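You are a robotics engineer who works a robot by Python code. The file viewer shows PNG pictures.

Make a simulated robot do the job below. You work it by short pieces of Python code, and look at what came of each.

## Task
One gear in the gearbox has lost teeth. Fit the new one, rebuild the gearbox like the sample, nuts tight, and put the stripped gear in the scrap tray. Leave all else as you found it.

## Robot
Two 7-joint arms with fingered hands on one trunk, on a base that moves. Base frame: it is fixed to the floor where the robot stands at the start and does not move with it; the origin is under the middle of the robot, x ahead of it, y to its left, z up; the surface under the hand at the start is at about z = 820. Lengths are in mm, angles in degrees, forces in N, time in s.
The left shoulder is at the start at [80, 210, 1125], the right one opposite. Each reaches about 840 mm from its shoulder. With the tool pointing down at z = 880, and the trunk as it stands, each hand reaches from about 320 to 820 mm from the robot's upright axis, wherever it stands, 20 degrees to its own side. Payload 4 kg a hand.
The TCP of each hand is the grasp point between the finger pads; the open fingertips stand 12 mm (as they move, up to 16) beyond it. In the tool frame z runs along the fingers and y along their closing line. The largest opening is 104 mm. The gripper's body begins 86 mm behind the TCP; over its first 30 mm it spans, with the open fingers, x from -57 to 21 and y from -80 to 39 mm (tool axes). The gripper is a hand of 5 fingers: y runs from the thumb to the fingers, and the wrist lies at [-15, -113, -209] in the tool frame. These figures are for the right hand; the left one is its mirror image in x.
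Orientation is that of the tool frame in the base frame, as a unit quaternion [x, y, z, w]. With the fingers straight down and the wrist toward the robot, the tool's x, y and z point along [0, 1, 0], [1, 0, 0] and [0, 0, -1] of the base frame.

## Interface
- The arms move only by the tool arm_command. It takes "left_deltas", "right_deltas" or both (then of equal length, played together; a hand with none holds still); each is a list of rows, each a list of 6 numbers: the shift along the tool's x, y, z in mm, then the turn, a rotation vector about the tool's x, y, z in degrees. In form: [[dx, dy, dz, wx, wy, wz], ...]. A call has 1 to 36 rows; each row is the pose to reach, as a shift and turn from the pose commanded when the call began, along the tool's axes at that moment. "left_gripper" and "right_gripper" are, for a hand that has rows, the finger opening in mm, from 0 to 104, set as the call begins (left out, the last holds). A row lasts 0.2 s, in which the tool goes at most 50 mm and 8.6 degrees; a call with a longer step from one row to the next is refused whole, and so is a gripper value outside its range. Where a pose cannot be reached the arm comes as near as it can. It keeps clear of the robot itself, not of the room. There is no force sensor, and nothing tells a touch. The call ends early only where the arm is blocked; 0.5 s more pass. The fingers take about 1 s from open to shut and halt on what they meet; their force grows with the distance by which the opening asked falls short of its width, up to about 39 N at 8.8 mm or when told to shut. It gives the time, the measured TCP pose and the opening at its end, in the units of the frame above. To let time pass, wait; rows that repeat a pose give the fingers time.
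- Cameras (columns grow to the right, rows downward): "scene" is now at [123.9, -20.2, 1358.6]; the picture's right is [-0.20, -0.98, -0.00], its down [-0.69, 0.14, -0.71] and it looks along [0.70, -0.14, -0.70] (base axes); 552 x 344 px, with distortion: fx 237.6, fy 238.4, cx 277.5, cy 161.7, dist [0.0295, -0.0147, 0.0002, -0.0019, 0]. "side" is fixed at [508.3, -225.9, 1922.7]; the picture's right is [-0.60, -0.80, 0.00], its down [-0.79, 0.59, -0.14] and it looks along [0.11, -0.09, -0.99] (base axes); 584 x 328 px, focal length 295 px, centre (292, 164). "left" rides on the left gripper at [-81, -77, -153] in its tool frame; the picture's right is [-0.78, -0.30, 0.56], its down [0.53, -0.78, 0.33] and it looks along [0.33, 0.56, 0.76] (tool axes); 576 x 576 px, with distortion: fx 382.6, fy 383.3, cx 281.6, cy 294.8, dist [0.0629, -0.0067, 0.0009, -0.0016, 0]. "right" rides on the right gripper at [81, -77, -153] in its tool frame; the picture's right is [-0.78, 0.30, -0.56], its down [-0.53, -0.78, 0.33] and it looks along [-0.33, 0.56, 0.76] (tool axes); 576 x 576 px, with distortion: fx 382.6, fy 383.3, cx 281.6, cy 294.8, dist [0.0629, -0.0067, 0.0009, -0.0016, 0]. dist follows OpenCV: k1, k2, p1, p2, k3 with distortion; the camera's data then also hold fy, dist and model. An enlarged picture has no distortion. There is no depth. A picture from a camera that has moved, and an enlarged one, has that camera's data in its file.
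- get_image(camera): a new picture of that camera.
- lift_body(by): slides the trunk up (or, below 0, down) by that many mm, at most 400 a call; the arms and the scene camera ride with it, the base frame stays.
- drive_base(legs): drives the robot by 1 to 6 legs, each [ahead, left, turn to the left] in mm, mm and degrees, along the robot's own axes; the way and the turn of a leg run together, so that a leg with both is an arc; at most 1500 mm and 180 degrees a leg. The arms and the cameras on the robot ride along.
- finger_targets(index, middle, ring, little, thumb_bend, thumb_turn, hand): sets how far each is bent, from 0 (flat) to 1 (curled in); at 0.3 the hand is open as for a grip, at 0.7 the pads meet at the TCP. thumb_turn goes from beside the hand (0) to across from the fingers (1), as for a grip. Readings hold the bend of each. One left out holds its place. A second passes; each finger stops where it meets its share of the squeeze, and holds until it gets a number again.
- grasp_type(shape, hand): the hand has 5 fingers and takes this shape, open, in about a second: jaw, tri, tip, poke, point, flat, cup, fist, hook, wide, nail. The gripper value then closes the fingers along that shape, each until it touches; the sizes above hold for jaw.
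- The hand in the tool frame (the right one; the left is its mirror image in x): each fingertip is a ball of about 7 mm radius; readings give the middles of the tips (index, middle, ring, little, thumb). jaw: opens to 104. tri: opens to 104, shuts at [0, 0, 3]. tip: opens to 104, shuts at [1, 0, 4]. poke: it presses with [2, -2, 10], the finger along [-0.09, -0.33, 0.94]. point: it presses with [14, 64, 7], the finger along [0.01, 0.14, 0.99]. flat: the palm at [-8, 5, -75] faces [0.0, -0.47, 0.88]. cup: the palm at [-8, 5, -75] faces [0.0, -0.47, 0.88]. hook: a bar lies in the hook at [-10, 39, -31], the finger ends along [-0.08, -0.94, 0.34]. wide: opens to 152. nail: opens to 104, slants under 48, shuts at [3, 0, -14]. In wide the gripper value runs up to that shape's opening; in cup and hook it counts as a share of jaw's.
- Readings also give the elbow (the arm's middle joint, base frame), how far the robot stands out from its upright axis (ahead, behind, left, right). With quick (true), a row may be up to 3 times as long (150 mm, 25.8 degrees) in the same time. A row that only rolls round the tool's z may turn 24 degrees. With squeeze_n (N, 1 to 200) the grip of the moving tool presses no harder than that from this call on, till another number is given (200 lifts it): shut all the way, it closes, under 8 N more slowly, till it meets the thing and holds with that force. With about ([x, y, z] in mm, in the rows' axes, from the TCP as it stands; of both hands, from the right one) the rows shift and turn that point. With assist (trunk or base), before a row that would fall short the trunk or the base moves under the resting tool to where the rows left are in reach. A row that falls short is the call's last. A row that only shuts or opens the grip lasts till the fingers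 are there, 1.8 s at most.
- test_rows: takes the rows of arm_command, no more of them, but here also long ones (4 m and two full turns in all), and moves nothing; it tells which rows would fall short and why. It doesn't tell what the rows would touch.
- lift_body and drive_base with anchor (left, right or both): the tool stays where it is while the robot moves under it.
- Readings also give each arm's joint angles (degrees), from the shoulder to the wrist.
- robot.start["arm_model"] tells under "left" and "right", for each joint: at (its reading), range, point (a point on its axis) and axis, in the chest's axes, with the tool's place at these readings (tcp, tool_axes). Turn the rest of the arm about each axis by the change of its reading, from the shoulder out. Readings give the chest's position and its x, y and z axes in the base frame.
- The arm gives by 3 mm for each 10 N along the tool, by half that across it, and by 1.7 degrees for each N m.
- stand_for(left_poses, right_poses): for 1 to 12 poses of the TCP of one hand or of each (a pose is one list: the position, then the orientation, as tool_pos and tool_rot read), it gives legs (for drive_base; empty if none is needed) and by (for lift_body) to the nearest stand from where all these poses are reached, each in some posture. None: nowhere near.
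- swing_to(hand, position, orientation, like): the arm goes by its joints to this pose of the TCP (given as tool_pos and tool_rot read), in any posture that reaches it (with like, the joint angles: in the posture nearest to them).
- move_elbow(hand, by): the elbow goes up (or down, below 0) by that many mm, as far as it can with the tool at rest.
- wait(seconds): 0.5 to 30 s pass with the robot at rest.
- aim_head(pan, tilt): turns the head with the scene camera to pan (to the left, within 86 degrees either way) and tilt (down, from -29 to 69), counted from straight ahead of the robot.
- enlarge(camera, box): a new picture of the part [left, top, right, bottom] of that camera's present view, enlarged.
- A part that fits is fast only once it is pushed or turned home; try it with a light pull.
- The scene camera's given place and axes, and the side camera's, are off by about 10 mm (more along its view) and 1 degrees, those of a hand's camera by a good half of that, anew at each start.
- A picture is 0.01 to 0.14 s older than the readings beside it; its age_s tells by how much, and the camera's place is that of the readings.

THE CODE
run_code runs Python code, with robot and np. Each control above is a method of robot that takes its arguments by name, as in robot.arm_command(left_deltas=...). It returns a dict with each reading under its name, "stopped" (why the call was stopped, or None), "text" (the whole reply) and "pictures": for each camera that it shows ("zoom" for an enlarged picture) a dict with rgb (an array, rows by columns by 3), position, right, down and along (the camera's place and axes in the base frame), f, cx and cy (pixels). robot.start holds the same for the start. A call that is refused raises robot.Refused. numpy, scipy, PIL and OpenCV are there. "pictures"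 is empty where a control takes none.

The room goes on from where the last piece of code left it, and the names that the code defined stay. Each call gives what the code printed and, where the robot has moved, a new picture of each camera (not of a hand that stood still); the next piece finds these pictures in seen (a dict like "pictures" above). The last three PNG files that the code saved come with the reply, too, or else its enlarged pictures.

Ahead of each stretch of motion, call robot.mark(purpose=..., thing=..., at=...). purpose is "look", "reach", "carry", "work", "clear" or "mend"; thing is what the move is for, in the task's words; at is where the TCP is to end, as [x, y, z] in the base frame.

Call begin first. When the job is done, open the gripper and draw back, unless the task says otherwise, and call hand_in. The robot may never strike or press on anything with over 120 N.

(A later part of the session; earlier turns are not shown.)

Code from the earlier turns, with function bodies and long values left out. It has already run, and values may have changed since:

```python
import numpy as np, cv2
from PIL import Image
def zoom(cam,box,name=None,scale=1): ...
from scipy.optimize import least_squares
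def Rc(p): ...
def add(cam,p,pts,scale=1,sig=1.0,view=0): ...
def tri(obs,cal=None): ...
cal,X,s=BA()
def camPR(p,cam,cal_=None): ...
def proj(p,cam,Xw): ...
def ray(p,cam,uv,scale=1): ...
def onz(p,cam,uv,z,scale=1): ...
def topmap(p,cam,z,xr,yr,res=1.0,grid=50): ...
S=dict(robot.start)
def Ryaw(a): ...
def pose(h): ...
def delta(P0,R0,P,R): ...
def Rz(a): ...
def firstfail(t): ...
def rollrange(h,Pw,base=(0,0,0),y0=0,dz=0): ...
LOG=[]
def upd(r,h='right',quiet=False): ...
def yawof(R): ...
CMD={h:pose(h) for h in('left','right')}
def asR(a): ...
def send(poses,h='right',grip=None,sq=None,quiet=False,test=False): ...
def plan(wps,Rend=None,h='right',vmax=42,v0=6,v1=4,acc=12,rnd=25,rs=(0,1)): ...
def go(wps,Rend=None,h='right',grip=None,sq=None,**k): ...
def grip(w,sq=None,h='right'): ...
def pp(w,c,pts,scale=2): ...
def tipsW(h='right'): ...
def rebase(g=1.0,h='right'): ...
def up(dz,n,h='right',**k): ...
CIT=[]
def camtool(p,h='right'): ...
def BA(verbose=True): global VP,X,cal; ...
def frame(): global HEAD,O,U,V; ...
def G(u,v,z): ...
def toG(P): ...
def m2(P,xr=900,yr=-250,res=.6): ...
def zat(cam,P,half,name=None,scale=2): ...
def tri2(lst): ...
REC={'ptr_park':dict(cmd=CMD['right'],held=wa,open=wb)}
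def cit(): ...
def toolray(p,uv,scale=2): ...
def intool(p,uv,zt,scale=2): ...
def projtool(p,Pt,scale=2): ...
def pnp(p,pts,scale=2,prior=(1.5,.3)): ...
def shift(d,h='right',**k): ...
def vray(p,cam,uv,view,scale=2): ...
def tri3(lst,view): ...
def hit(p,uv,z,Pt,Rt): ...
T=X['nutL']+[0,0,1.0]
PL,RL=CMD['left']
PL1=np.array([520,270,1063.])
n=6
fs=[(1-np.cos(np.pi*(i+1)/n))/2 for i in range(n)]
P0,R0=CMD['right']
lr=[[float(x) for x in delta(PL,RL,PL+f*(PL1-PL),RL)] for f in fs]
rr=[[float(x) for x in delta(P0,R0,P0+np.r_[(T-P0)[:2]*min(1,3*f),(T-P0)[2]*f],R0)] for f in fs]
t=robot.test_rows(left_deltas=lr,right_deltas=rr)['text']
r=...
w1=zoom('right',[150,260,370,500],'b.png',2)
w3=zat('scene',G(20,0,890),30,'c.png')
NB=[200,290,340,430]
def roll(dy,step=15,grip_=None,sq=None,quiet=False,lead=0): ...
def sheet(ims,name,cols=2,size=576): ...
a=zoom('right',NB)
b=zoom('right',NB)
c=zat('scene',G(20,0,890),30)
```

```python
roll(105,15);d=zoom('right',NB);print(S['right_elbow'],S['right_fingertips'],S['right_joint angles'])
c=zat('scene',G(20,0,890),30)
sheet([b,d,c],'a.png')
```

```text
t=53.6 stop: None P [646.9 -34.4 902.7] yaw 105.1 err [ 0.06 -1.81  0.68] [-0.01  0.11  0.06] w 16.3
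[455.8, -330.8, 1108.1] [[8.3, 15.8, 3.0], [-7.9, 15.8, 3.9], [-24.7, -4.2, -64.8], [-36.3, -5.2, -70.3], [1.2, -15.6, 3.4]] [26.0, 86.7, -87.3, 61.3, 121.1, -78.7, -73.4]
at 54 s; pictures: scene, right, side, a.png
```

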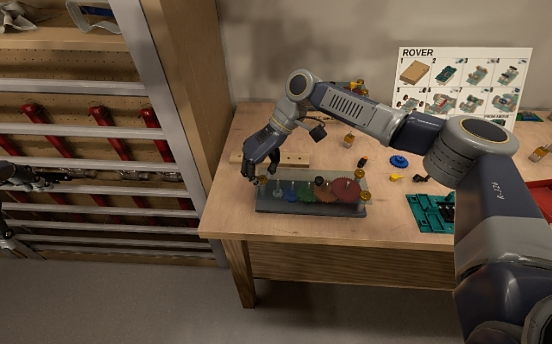

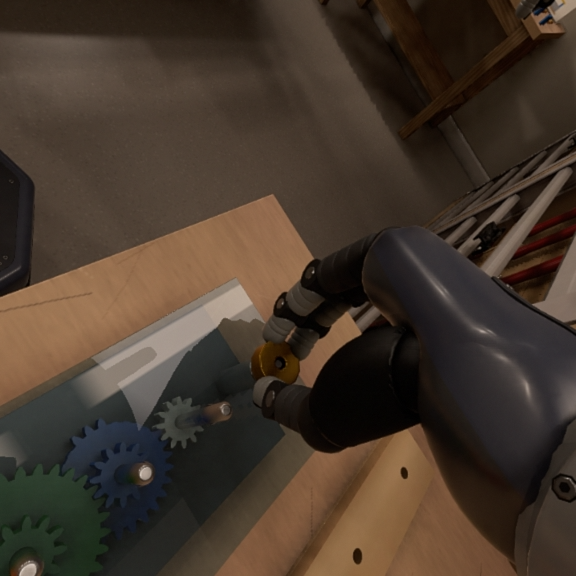

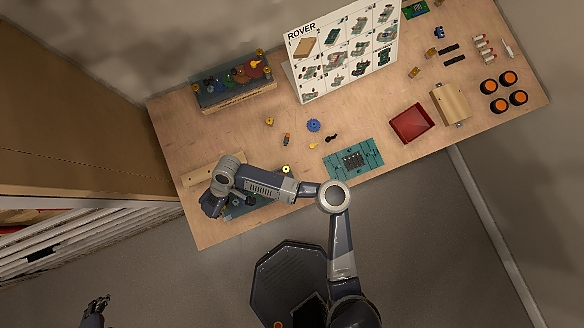

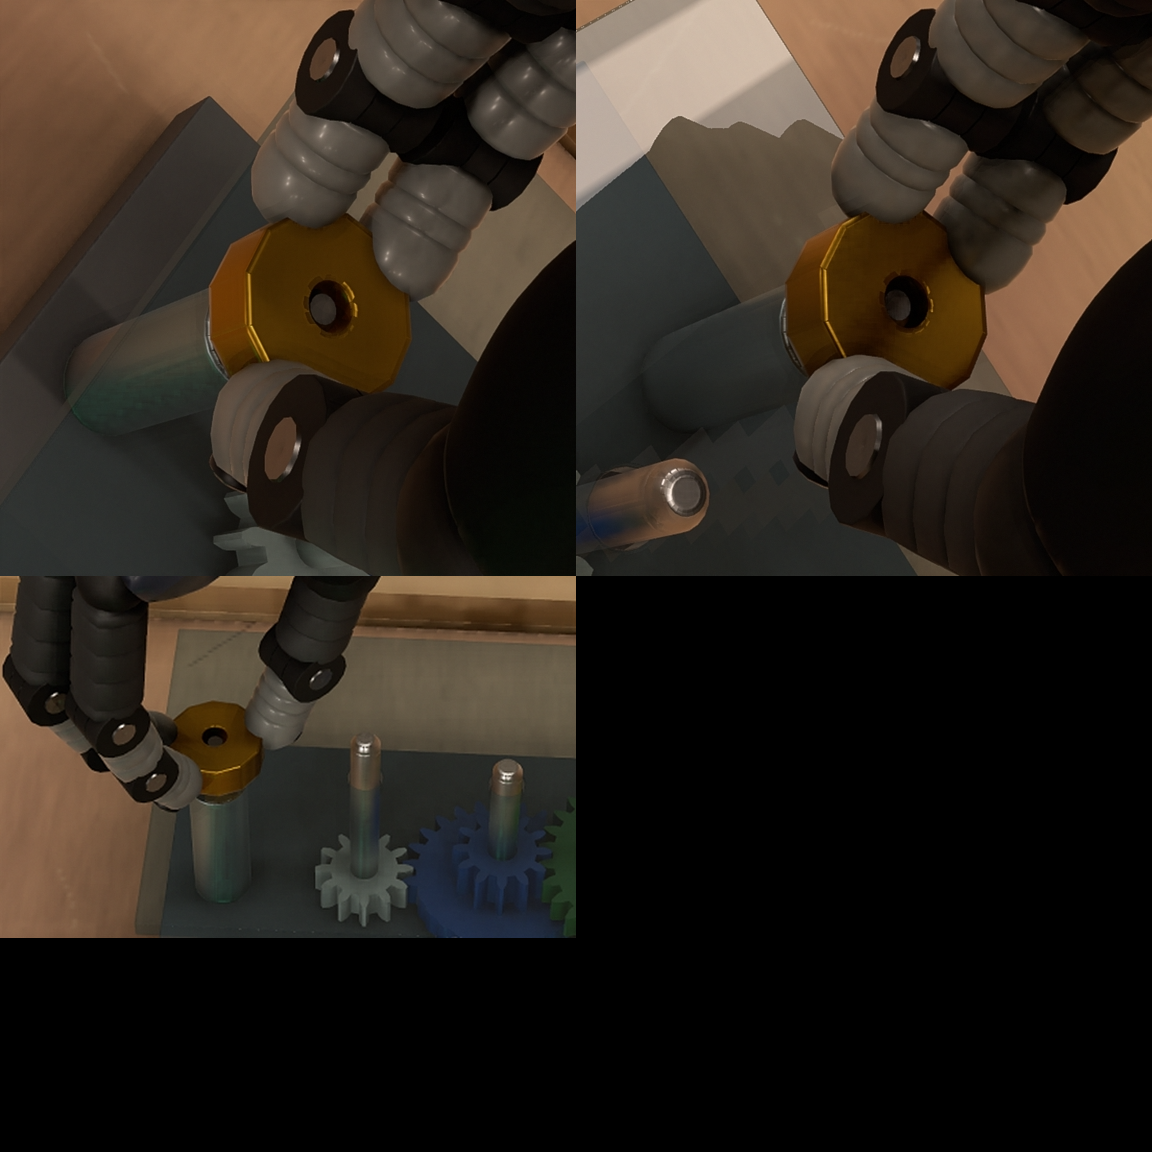

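```python
def zline(p,cam,uv,Pxy,scale=2):
    f=lambda z:((proj(p,cam,[Pxy[0],Pxy[1],z[0]])[0]+.5)*scale-.5-uv)
    s=least_squares(f,[900.]);return round(s.x[0],2),s.fun.round(1)
c=zat('scene',X['nutL'],16,'b.png');pp(c,'scene',X)
def tr(dy):
    n=int(abs(dy)/10);t=robot.test_rows(right_deltas=[[0,0,0,0,0,-np.sign(dy)*10.*(i+1)] for i in range(n)])['text'];return t.split('\n')[0][:200]
print(tr(80));print(tr(-260))
```

```text
scene {'cFL': [450.0, 36.0], 'crank': [1036.0, 330.0], 'nutL': [563.0, 374.0]}
every row is in reach
every row is in reach
at 54 s; pictures: scene, side, b.png
```

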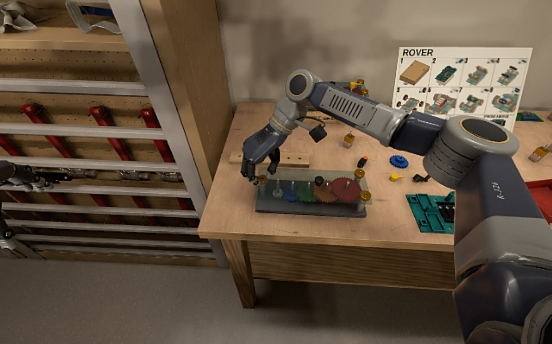

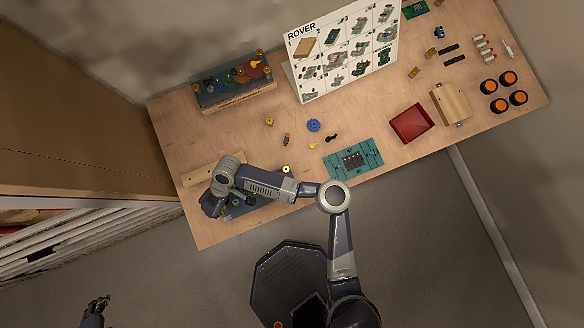

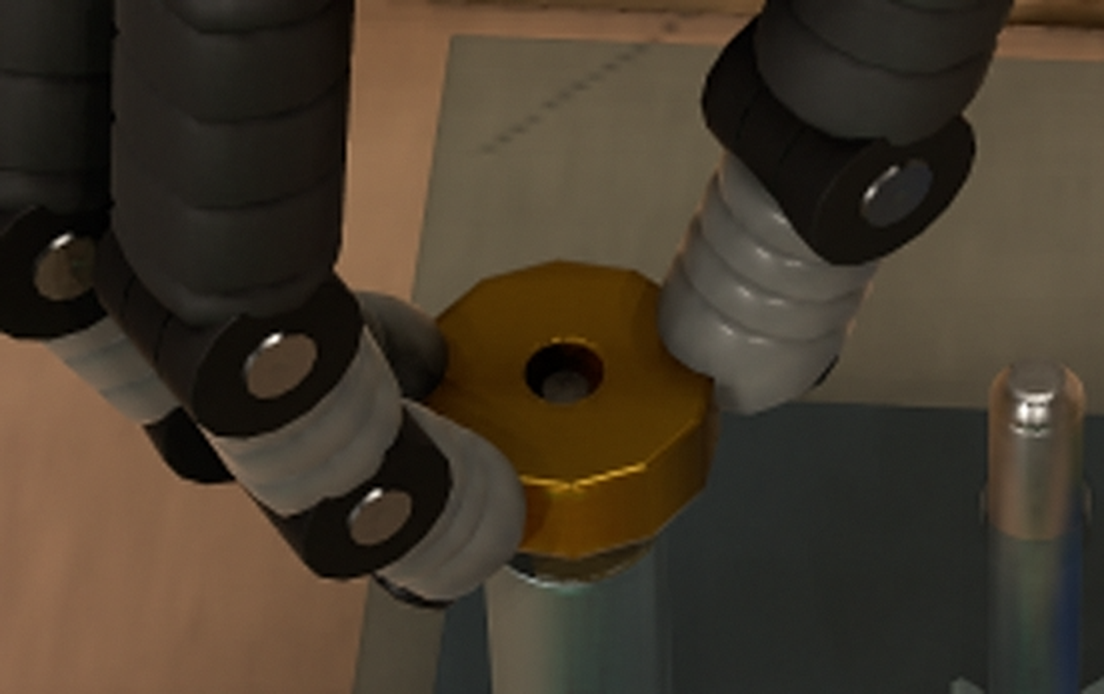

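```python
roll(60,18)
grip(32)
roll(-285,22);e=zoom('right',NB);print(S['right_elbow'],S['right_joint angles'])
shift([0,0,-0.7],grip=0,sq=22,quiet=True)
print(S['right_gripper_width'],S['right_fingertips'])
f=zoom('right',NB)
sheet([e,f],'a.png')
```

```text
t=55.1 stop: None P [649.  -33.  901.4] yaw 165.0 err [ 2.16 -0.41 -0.62] [-0.28  0.36  0.05] w 16.8
t=57.1 stop: None P [648.6 -32.5 901. ] yaw 164.9 err [ 1.76  0.09 -1.02] [-0.37  0.29 -0.11] w 33.1
 tips [9.3, 23.2, 4.2] [-8.7, 23.5, 4.1] [0.0, -24.0, 3.3]
NOT SENT right hand would fall short: row 6 (row 6: the arm would meet the robot's body; short by 0.0 mm and 10.0 degrees; another posture of the arm reaches the last pose; with assist the robot looks for a place from which the rows are in reach)
right fingertips at the last pose, as now bent (base frame): [[645.0, -58.0, 897.0], [629.0, -49.0, 897.0], [630.0, -15.0, 956.0], [622.0, -8.0, 963.0], [660.0, -13.0, 898.0]]
[493.6, -192.2, 1128.3] [-1.5, 89.6, -95.4, 23.6, 119.9, -115.3, -134.8]
19.3 [[9.5, 16.2, 2.7], [-9.7, 14.9, 3.3], [-24.8, -6.8, -60.9], [-34.9, -7.7, -65.9], [-0.3, -16.1, 2.9]]
at 59 s; pictures: scene, right, side, a.png
```

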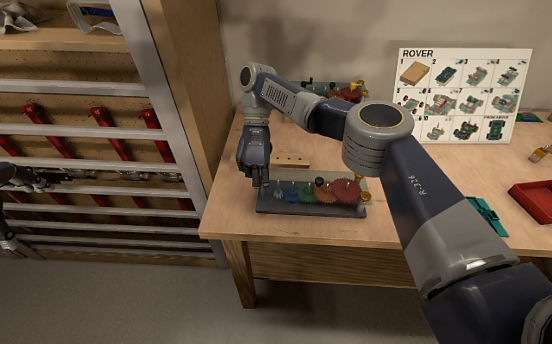

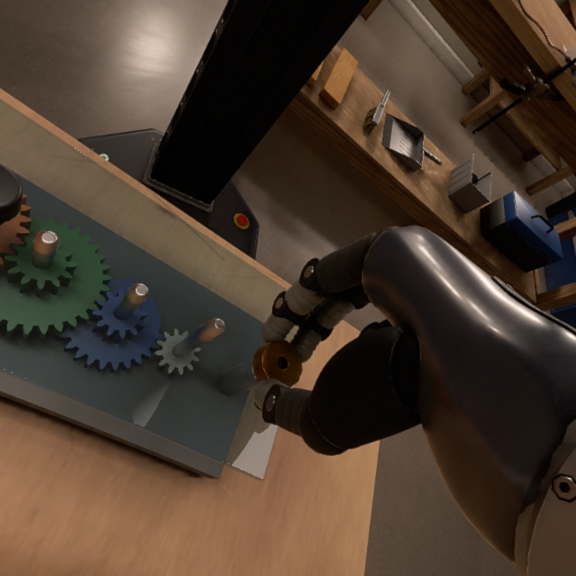

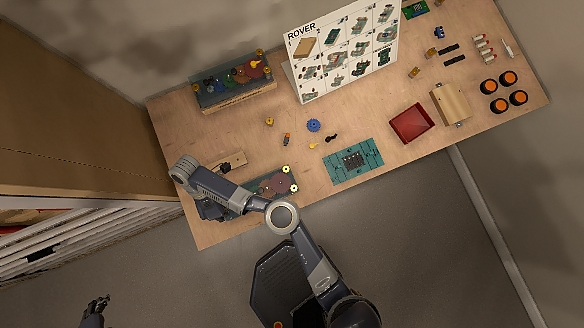

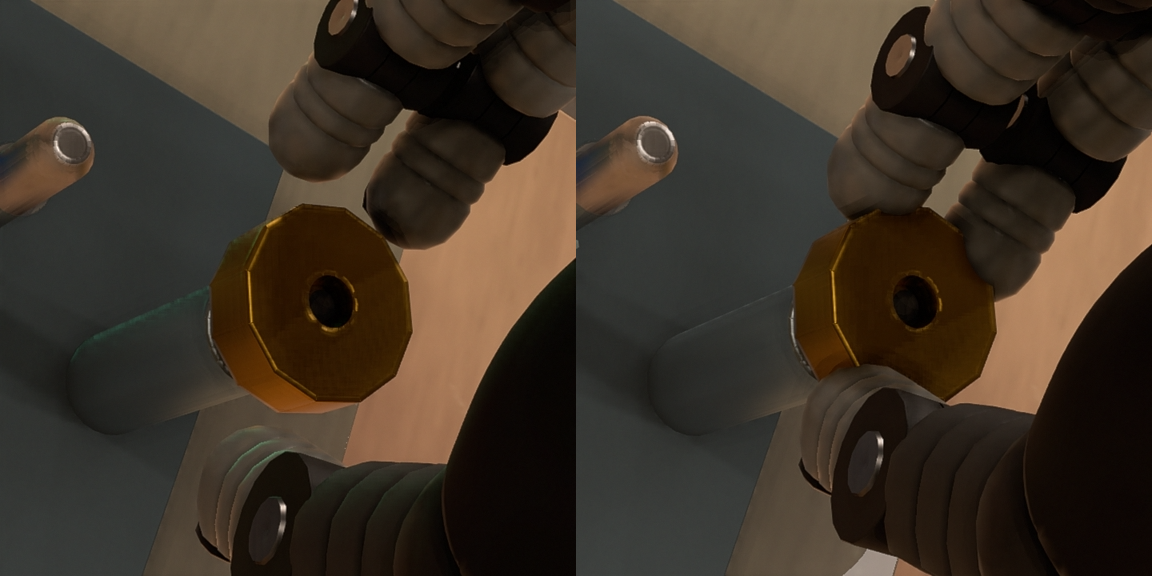

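```python
def rollrows(dy,step):
    n=int(np.ceil(abs(dy)/step))+1
    w=np.ones(n);w[0]=w[-1]=.5;a=np.cumsum(w)/w.sum()*dy
    return [[0,0,0,0,0,float(-x)] for x in a]
for st in (20,18,15,12,10):
    print(st,robot.test_rows(right_deltas=rollrows(-285,st))['text'].split('\n')[0][:200])
```

```text
20 right hand would fall short: row 7 (row 7: the arm would meet the robot's body; short by 0.0 mm and 11.0 degrees; another posture of the arm reaches the last pose; with assist the robot looks for a pl
18 right hand would fall short: row 7 (row 7: the arm would meet the robot's body; short by 0.0 mm and 6.0 degrees; another posture of the arm reaches the last pose; with assist the robot looks for a pla
15 every row is in reach
12 every row is in reach
10 every row is in reach
at 59 s; pictures: scene, side
```

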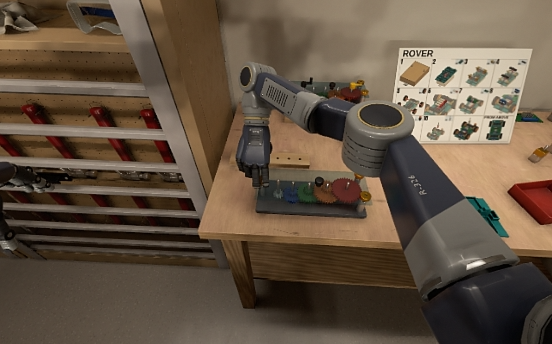

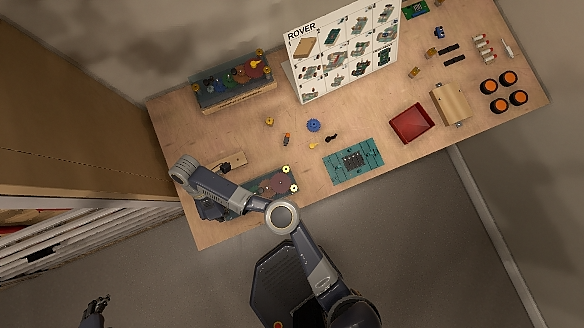

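```python
def roll(dy,step=15,grip_=None,sq=None,quiet=False):
    P,R=CMD['right']
    for st in [s for s in (22,18,15,12,10,8.5) if s<step]+[None]:
        rows=rollrows(dy,step)
        if len(rows)<=36:
            t=robot.test_rows(right_deltas=rows)['text']
            if 'fall short' not in t: break
        if st is None: raise RuntimeError('roll not in reach: '+t[:300])
        step=st
    kw=dict(right_deltas=rows)
    if grip_ is not None: kw['right_gripper']=float(grip_)
    if sq is not None: kw['squeeze_n']=sq
    r=robot.arm_command(**kw);CMD['right']=(P,Rz(dy)@R);upd(r,'right',quiet)
    if r['stopped']: raise RuntimeError('STOPPED '+r['text'][:500])
    return r
def go(wps,Rend=None,h='right',grip=None,sq=None,**k):
    ps=plan(wps,Rend,h,**k)
    if len(ps)>36: raise RuntimeError('too long %d'%len(ps))
    t=send(ps,h,test=True)
    if 'fall short' in t: raise RuntimeError(t[:400])
    r=send(ps,h,grip,sq)
    if r['stopped']: raise RuntimeError('stopped')
    return r
grip(32)
roll(-285,13);e=zoom('right',NB);print(S['right_elbow'],S['right_joint angles'])
grip(0,22);f=zoom('right',NB)
roll(255,15);g=zoom('right',NB);print(S['right_elbow'],S['right_joint angles'])
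c=zat('scene',X['nutL'],16);pp(c,'scene',X)
sheet([e,f,g,c],'a.png')
```

```text
t=59.9 stop: None P [648.3 -32.7 900.6] yaw 164.9 err [ 1.46 -0.11 -0.72] [-0.37  0.29 -0.11] w 32.4
 tips [8.8, 22.9, 4.4] [-8.7, 23.6, 3.8] [0.0, -24.2, 2.9]
t=67.7 stop: None P [647.6 -33.  901.5] yaw -119.9 err [ 0.76 -0.41  0.18] [-0.17 -0.19  0.09] w 32.7
[390.9, 49.0, 1084.5] [-45.8, 84.3, 75.3, 38.6, -106.7, -115.6, 119.8]
t=68.8 stop: None P [647.9 -34.  900.3] yaw -120.1 err [ 1.06 -1.41 -1.02] [ 0.08 -0.14 -0.13] w 18.3
 tips [9.0, 14.4, 4.1] [-8.8, 14.3, 3.5] [-0.2, -19.1, 3.1]
t=72.9 stop: None P [646.7 -31.7 901.1] yaw 134.8 err [-0.14  0.89 -0.22] [ 0.3  -0.12 -0.23] w 15.1
[450.8, -20.8, 1143.1] [-28.7, 95.0, 103.1, 42.4, -81.7, -115.7, -143.7]
scene {'cFL': [452.0, 53.0], 'crank': [1047.0, 342.0], 'nutL': [567.0, 388.0]}
at 73 s; pictures: scene, right, side, a.png
```

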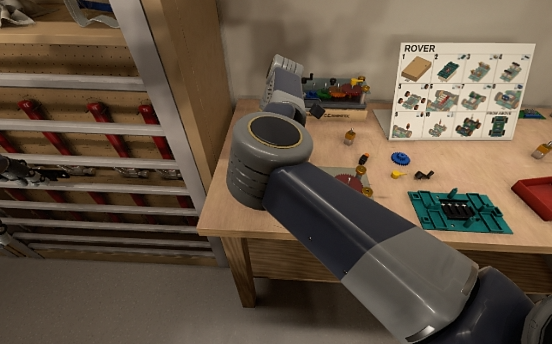

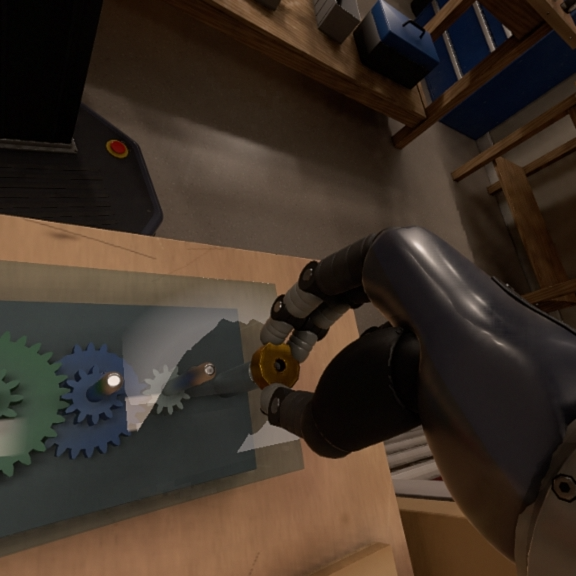

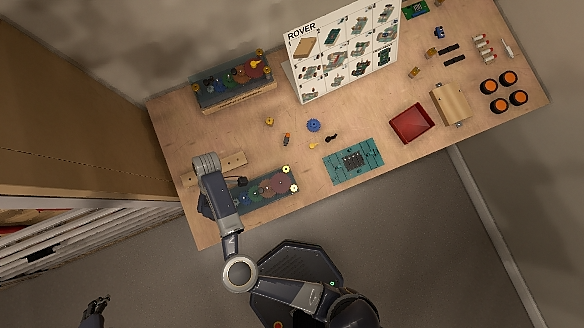

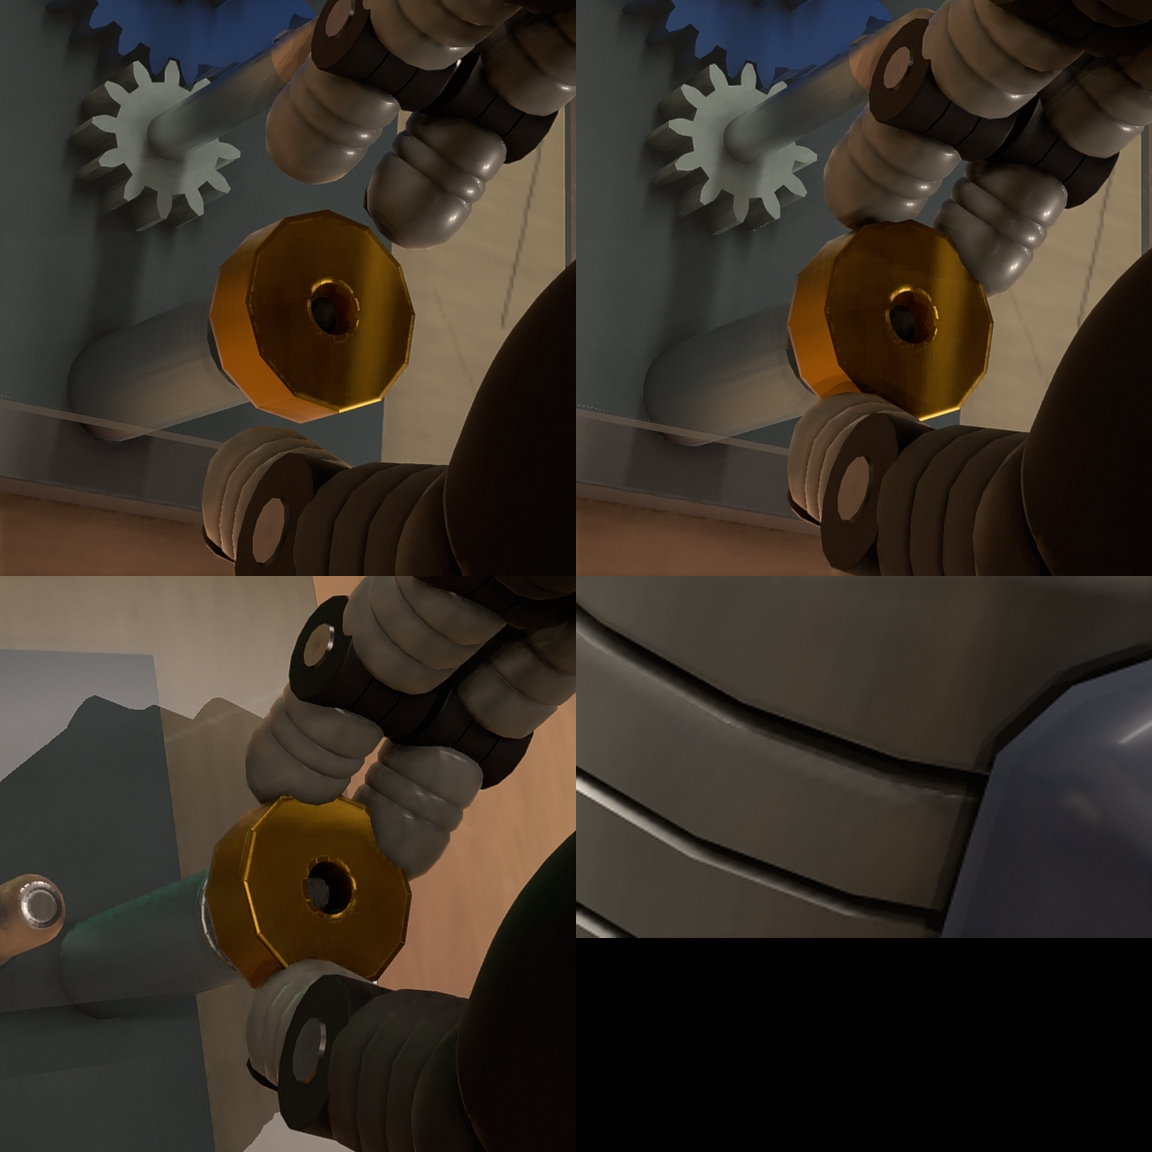

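```python
print(S['chest position'],S['right_fingertips'])
up(2.5,1);h_=zoom('right',NB);print(S['right_fingertips'])
sheet([g,h_],'a.png')
```

```text
[119.0, 32.1, 1111.3] [[9.3, 14.2, 2.8], [-7.7, 13.0, 4.7], [-24.4, -4.7, -64.9], [-37.3, -6.2, -70.8], [-3.9, -17.1, 2.2]]
t=73.6 stop: None P [647.2 -31.6 901.6] yaw 134.9 err [ 0.36  0.99 -2.22] [ 0.15 -0.06 -0.08] w 15.1
[[8.8, 14.0, 4.5], [-7.7, 13.0, 4.7], [-24.4, -4.7, -64.9], [-37.3, -6.2, -70.8], [-2.6, -16.7, 1.3]]
at 74 s; pictures: scene, side, a.png
```

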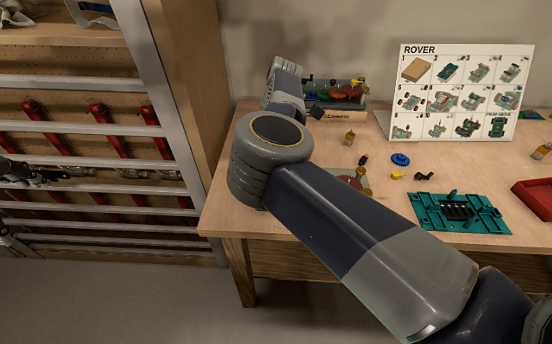

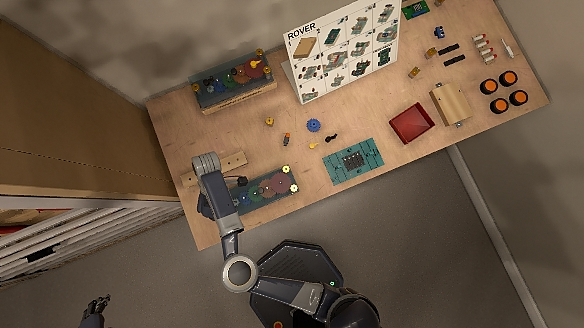

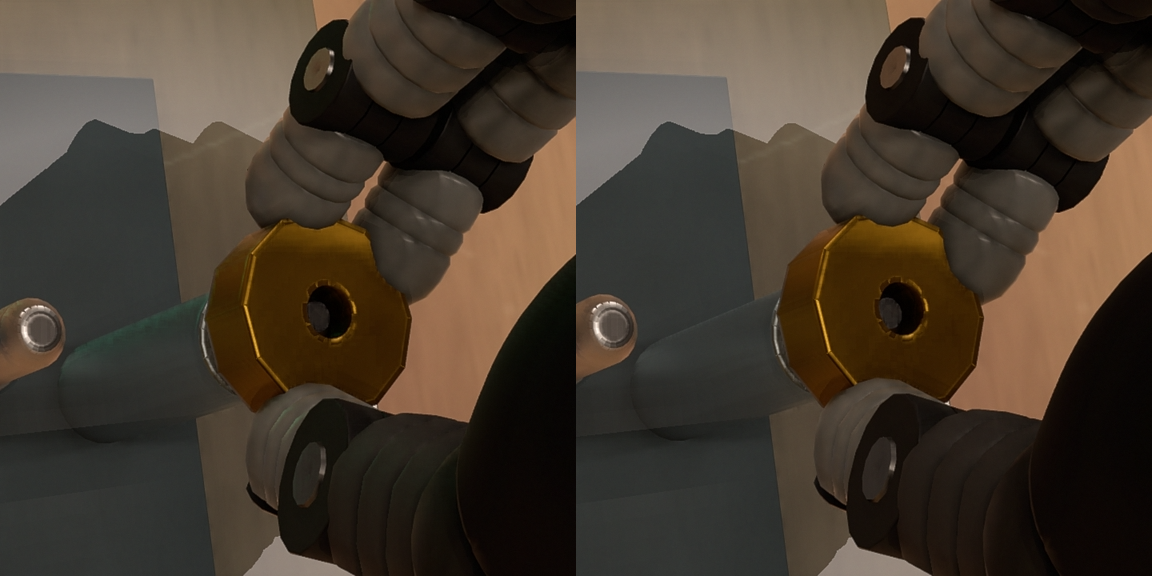

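```python
def stroke(dy,sq=22,dz=0,back=None,tug=0):
    shift([0,0,dz],grip=32,quiet=True)
    roll(-dy if back is None else back,18,quiet=True);e=zoom('right',NB)
    grip(0,sq);f=zoom('right',NB)
    roll(dy,15);g=zoom('right',NB);print(' ',S['right_elbow'],S['right_joint angles'],[S['right_fingertips'][i] for i in(0,1,4)])
    out=[e,f,g]
    if tug:
        up(tug,1);out.append(zoom('right',NB))
    sheet(out,'a.png');return out
o=stroke(255,dz=-1.5,tug=2.5)
```

```text
t=79.6 stop: None P [648.  -32.1 901.2] yaw -119.9 err [ 1.16  0.49 -1.12] [-0.14 -0.08  0.09] w 16.4
 tips [9.9, 15.4, 3.5] [-8.3, 15.7, 3.6] [-0.3, -15.8, 2.5]
t=83.6 stop: None P [648.5 -34.5 902.7] yaw 135.2 err [ 1.66 -1.91  0.38] [-0.17 -0.19  0.18] w 16.5
  [448.9, -20.4, 1149.5] [-28.5, 95.4, 105.1, 42.4, -84.1, -114.7, -144.2] [[8.0, 14.0, 2.9], [-9.5, 15.2, 3.5], [-0.7, -15.0, 2.1]]
t=84.2 stop: None P [648.4 -34.5 903.1] yaw 135.0 err [ 1.56 -1.91 -1.72] [-0.21 -0.09  0.03] w 16.4
at 84 s; pictures: scene, side, a.png
```

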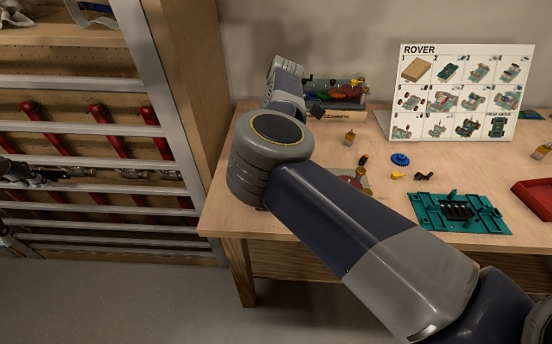

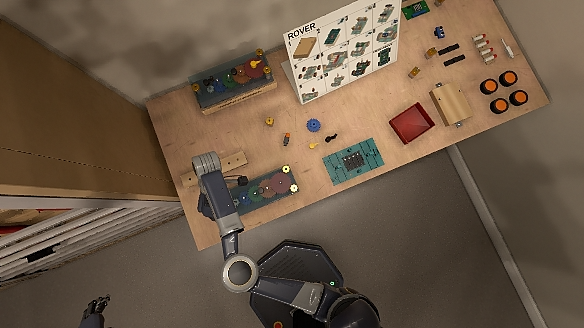

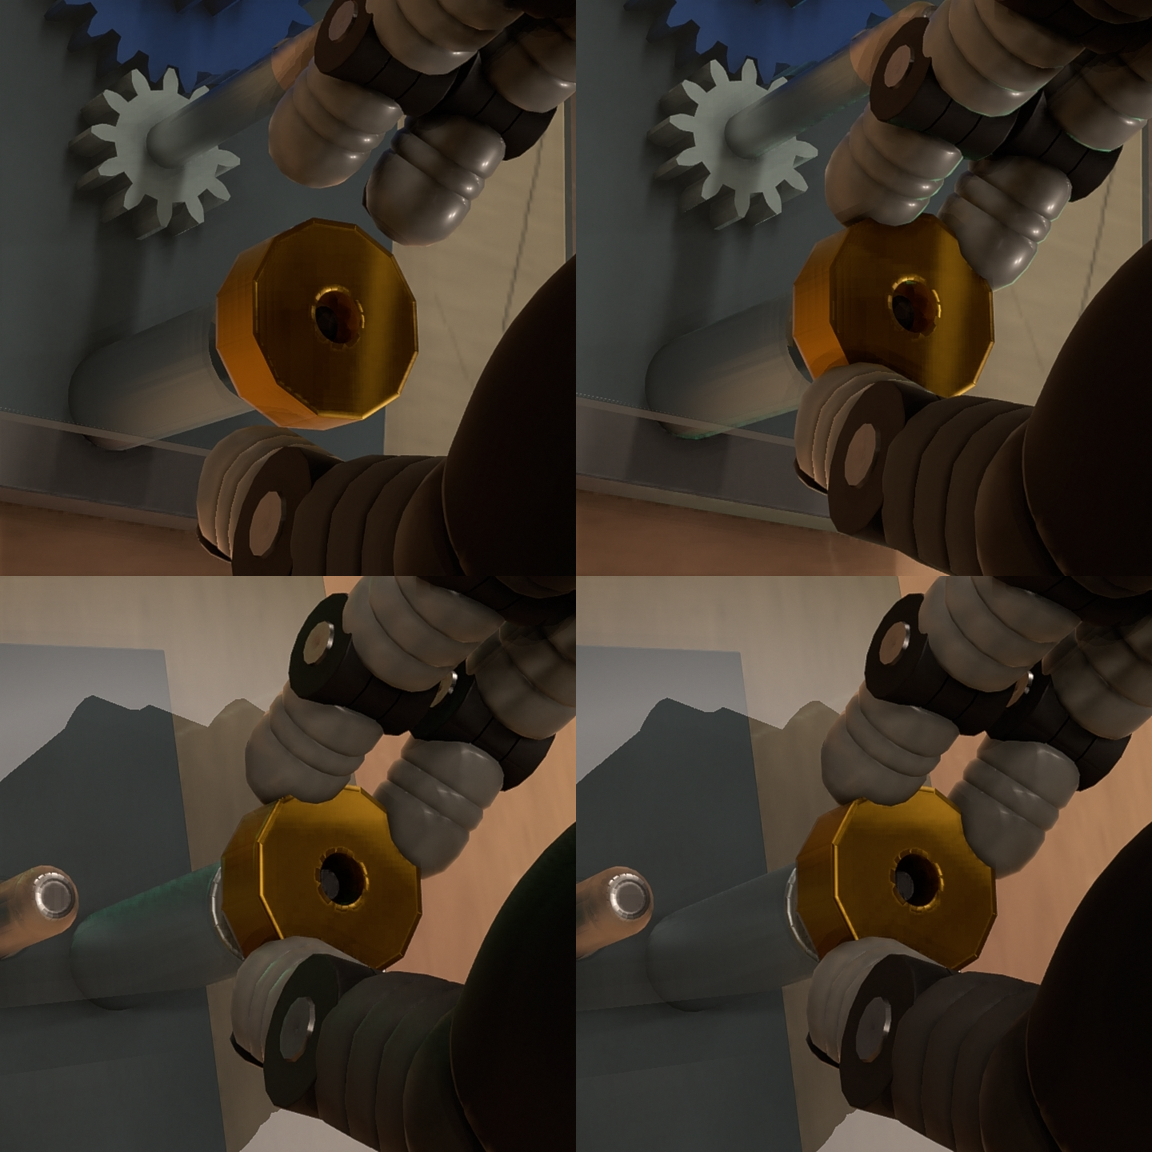

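```python
def crop(p,cx,cy,half=60,k=5):
    im=p['rgb'][cy-half:cy+half,cx-half:cx+half].astype(float)
    im=np.clip(255*(im/255)**0.6,0,255).astype(np.uint8)
    return cv2.resize(im,None,fx=k,fy=k,interpolation=cv2.INTER_CUBIC)
sheet([crop(b,330,307,48),crop(d,330,307,48),crop(h_,330,307,48),crop(o[3],330,307,48)],'a.png',size=480)
print(b['f'])
```

```text
1578.1
at 84 s; pictures: a.png
```

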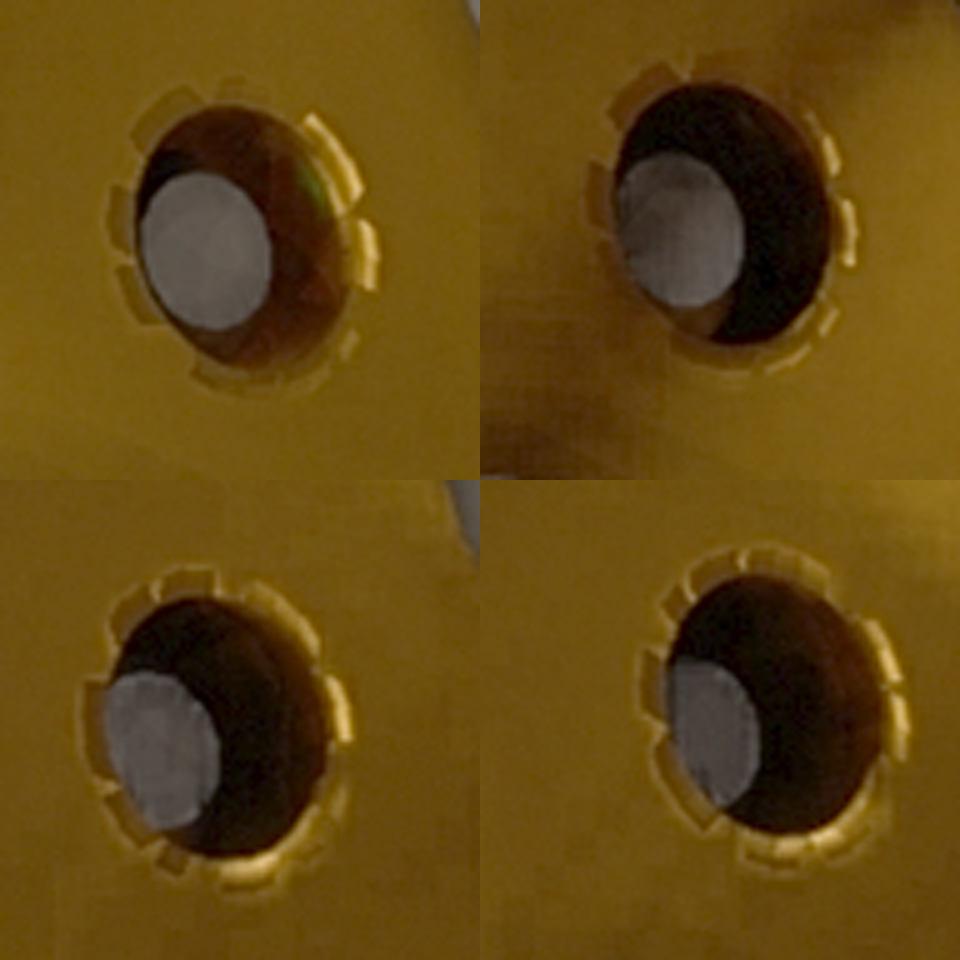

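```python
o2=stroke(255,dz=-1.8,tug=2.5)
sheet([crop(o[3],330,307,48),crop(o2[2],330,307,48),crop(o2[3],330,307,48)],'b.png',cols=3,size=384)
```

```text
t=90.1 stop: None P [648.4 -33.1 902.5] yaw -119.7 err [ 1.56 -0.51 -0.52] [-0.17 -0.19  0.34] w 19.4
 tips [8.8, 15.2, 2.7] [-8.1, 15.3, 3.2] [-0.5, -18.0, 3.2]
t=94.2 stop: None P [645.7 -34.3 901.9] yaw 134.9 err [-1.14 -1.71 -1.12] [ 0.06  0.15 -0.08] w 16.1
  [449.6, -20.6, 1152.4] [-28.4, 95.5, 105.4, 42.5, -84.2, -114.8, -144.0] [[9.8, 12.9, 2.8], [-8.7, 14.5, 3.3], [-0.5, -16.6, 2.1]]
t=94.5 stop: None P [645.7 -34.3 902.3] yaw 135.0 err [-1.14 -1.71 -3.22] [0.06 0.15 0.03] w 16.1
at 95 s; pictures: scene, side, a.png, b.png
```

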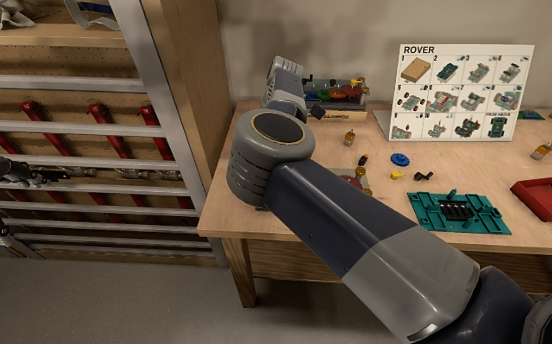

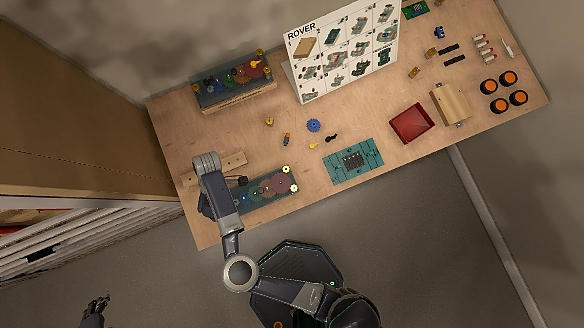

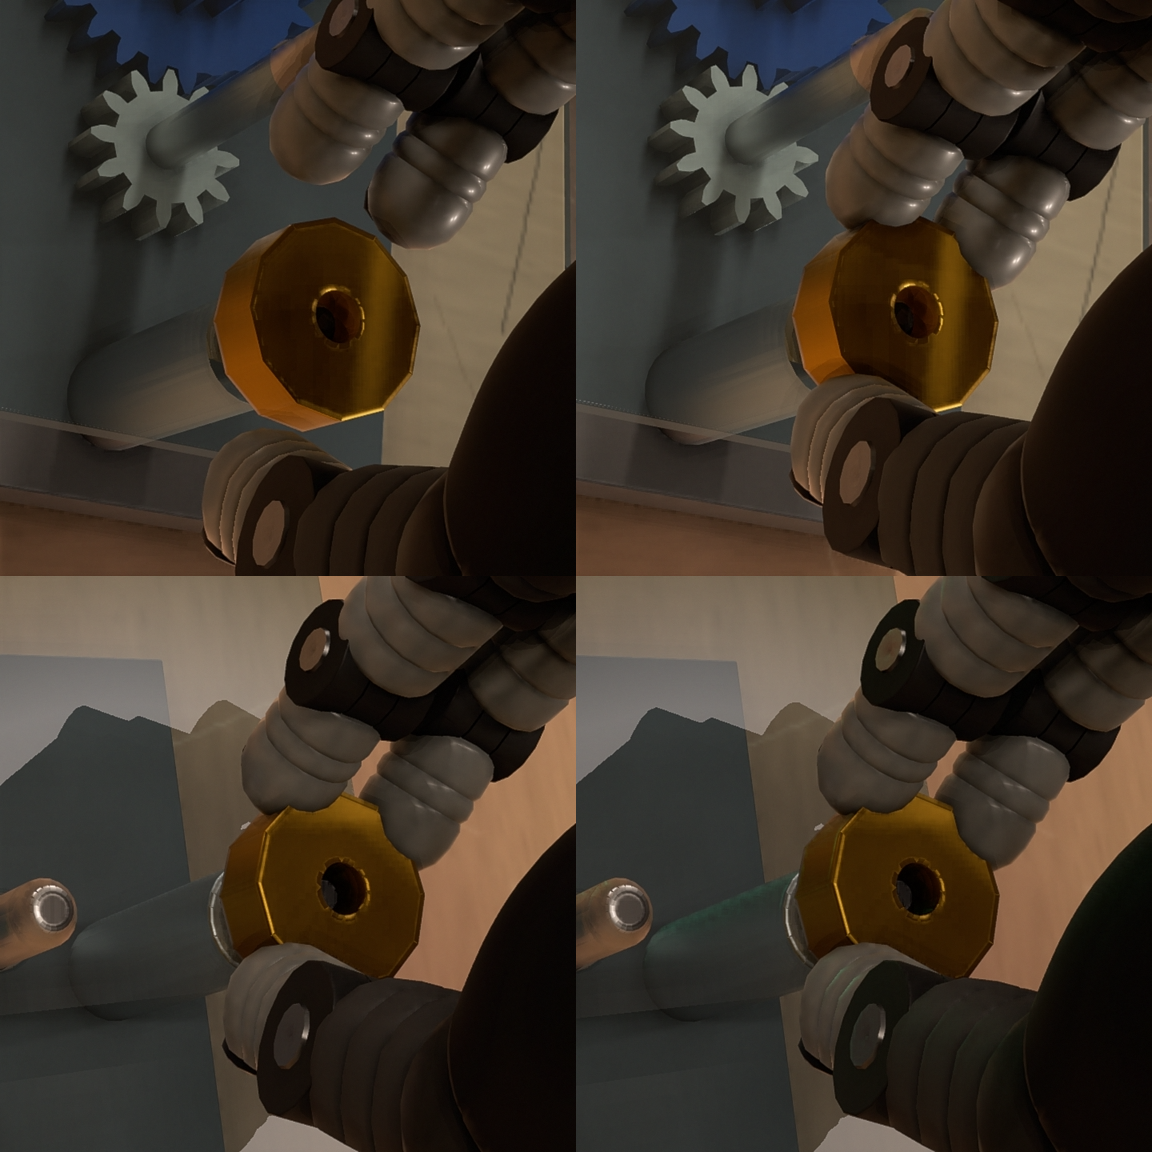

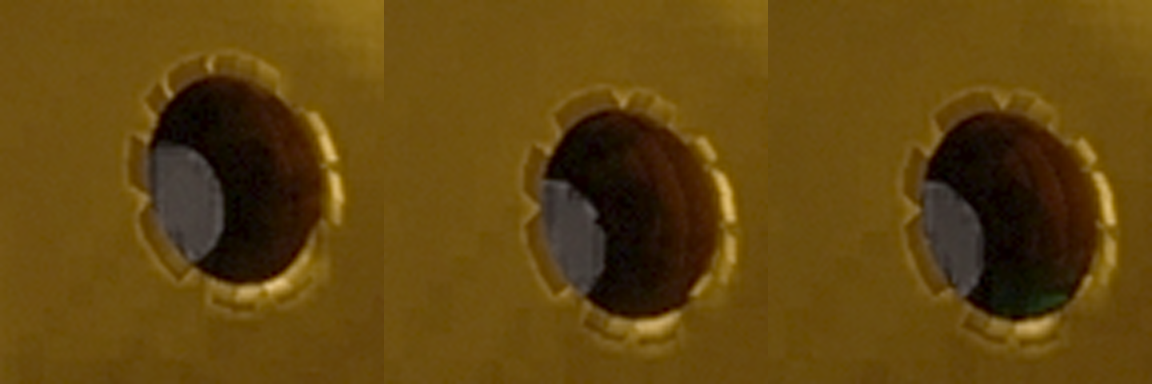

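```python
o3=stroke(255,dz=-1.8,tug=2.5)
sheet([crop(o2[3],330,307,48),crop(o3[2],330,307,48),crop(o3[3],330,307,48)],'b.png',cols=3,size=384)
sheet(o3[2:],'a.png')
```

```text
t=100.9 stop: None P [648.9 -33.9 903.1] yaw -119.8 err [ 2.06 -1.31 -0.62] [-0.08  0.14  0.2 ] w 18.8
 tips [9.4, 15.6, 3.3] [-9.0, 14.6, 3.4] [-0.4, -18.1, 2.5]
t=105.0 stop: None P [648.7 -33.2 903.8] yaw 134.8 err [ 1.86 -0.61  0.08] [ 0.3  -0.12 -0.23] w 14.4
  [451.7, -26.6, 1150.8] [-28.4, 95.1, 105.9, 42.5, -84.0, -113.9, -144.3] [[9.4, 15.6, 3.3], [-7.9, 14.3, 3.9], [-0.8, -17.0, 1.7]]
t=105.4 stop: None P [648.8 -33.2 904.1] yaw 134.8 err [ 1.96 -0.61 -2.12] [ 0.3  -0.12 -0.23] w 14.4
at 105 s; pictures: scene, side, b.png, a.png
```

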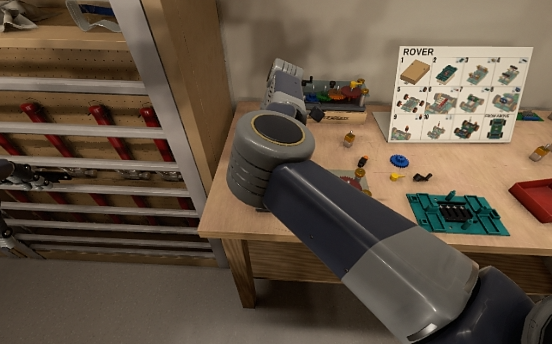

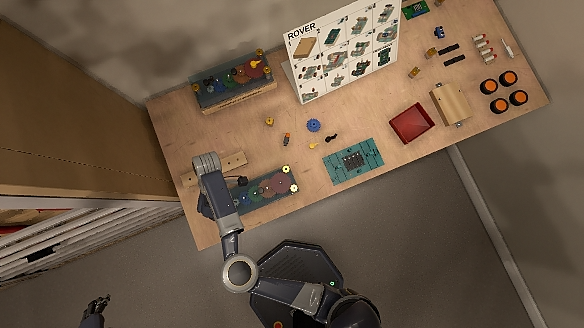

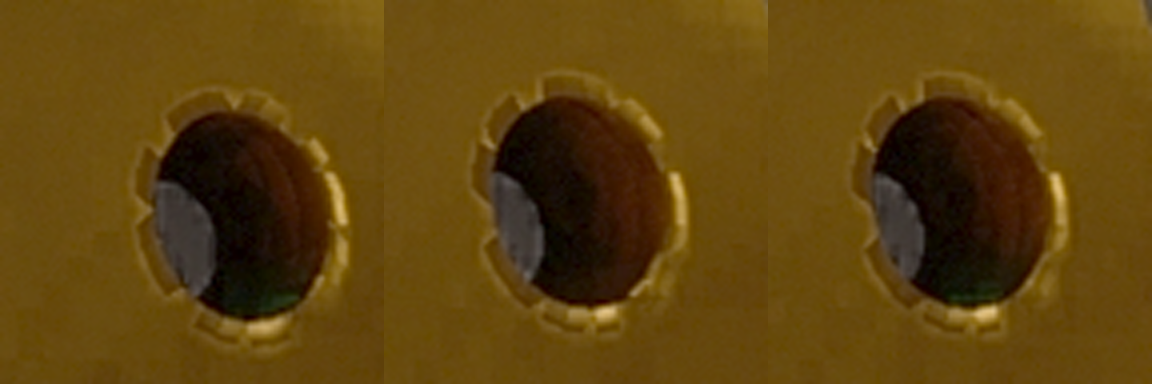

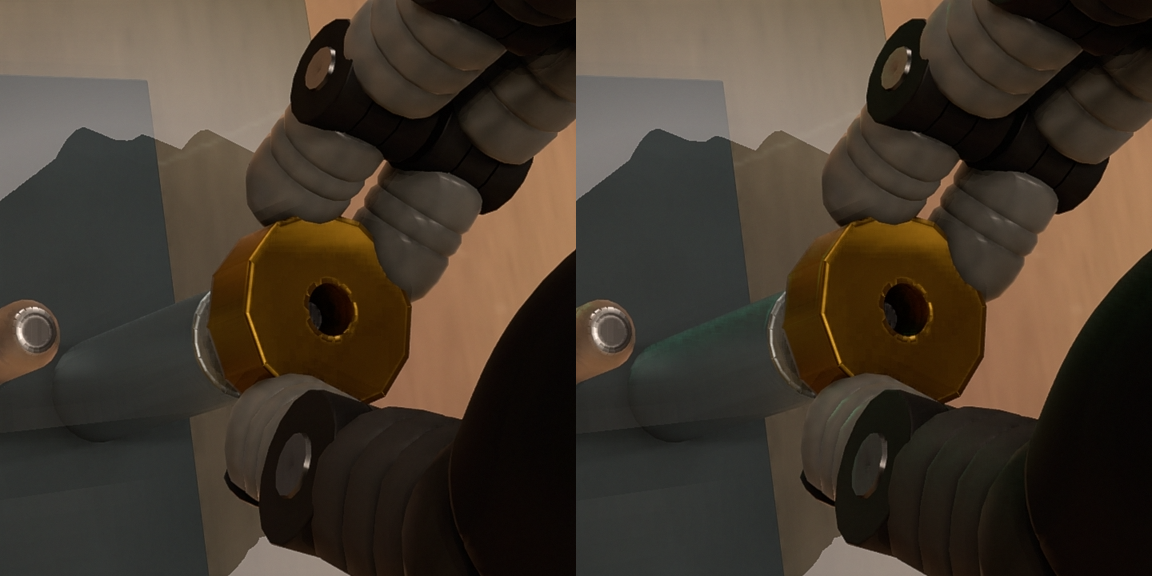

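```python
def bgshift(p,q,box=(0,280,190,470)):
    a=cv2.cvtColor(p['rgb'],cv2.COLOR_RGB2GRAY).astype(np.float32);b=cv2.cvtColor(q['rgb'],cv2.COLOR_RGB2GRAY).astype(np.float32)
    x0,y0,x1,y1=box;pad=25
    t=a[y0+pad:y1-pad,x0+pad:x1-pad];m=cv2.matchTemplate(b[y0:y1,x0:x1],t,cv2.TM_CCOEFF_NORMED)
    iy,ix=np.unravel_index(m.argmax(),m.shape);return ix-pad,iy-pad,round(float(m.max()),2)
print(bgshift(o3[2],o3[3]),bgshift(o2[2],o2[3]))
turned=1275
for k in range(2):
    z0=None
    o4=stroke(255,dz=-1.8,tug=2.5);turned+=255
    dzr=LOG[-1]['right_tool_pos'][2]-LOG[-2]['right_tool_pos'][2]
    print('turned',turned,'tug rise',dzr,bgshift(o4[2],o4[3]))
    if dzr>1.3: break
sheet([crop(o3[3],330,307,48),crop(o4[2],330,307,48),crop(o4[3],330,307,48)],'b.png',cols=3,size=384)
sheet(o4[2:],'a.png')
```

```text
(np.int64(-1), np.int64(0), 0.99) (np.int64(0), np.int64(0), 0.98)
t=112.7 stop: None P [648.4 -33.9 903.9] yaw -119.9 err [ 1.56 -1.31 -0.52] [-0.39 -0.13  0.09] w 18.9
 tips [8.4, 13.2, 4.0] [-8.9, 16.1, 4.3] [-0.6, -16.9, 2.6]
t=116.8 stop: None P [647.3 -34.  904.3] yaw 134.9 err [ 0.46 -1.41 -0.12] [ 0.3  -0.12 -0.08] w 16.6
  [450.3, -20.6, 1152.6] [-28.4, 93.4, 103.6, 42.2, -81.4, -114.4, -144.5] [[9.5, 12.7, 2.8], [-7.7, 15.7, 4.4], [0.4, -15.8, 2.5]]
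t=117.2 stop: None P [647.5 -33.9 905.4] yaw 134.9 err [ 0.66 -1.31 -1.52] [ 0.26 -0.02 -0.08] w 16.5
turned 1530 tug rise 1.1000000000000227 (np.int64(-2), np.int64(0), 0.99)
t=124.1 stop: None P [649.1 -33.8 904.9] yaw -119.8 err [ 2.26 -1.21 -0.22] [-0.17 -0.19  0.23] w 19.3
 tips [8.4, 15.1, 4.5] [-8.8, 15.6, 4.4] [-0.6, -18.0, 3.0]
t=128.1 stop: None P [648.  -33.8 903.8] yaw 134.9 err [ 1.16 -1.21 -1.32] [ 0.09 -0.21 -0.08] w 16.4
  [447.2, -21.1, 1153.4] [-28.4, 94.7, 104.7, 42.1, -83.1, -114.4, -144.0] [[8.9, 13.8, 4.1], [-9.1, 13.3, 5.1], [-0.4, -16.1, 1.5]]
t=128.7 stop: None P [648.7 -33.3 905.8] yaw 134.9 err [ 1.86 -0.71 -1.82] [ 0.24 -0.27 -0.08] w 16.4
turned 1785 tug rise 2.0 (np.int64(-8), np.int64(1), 0.99)
at 129 s; pictures: scene, side, b.png, a.png
```

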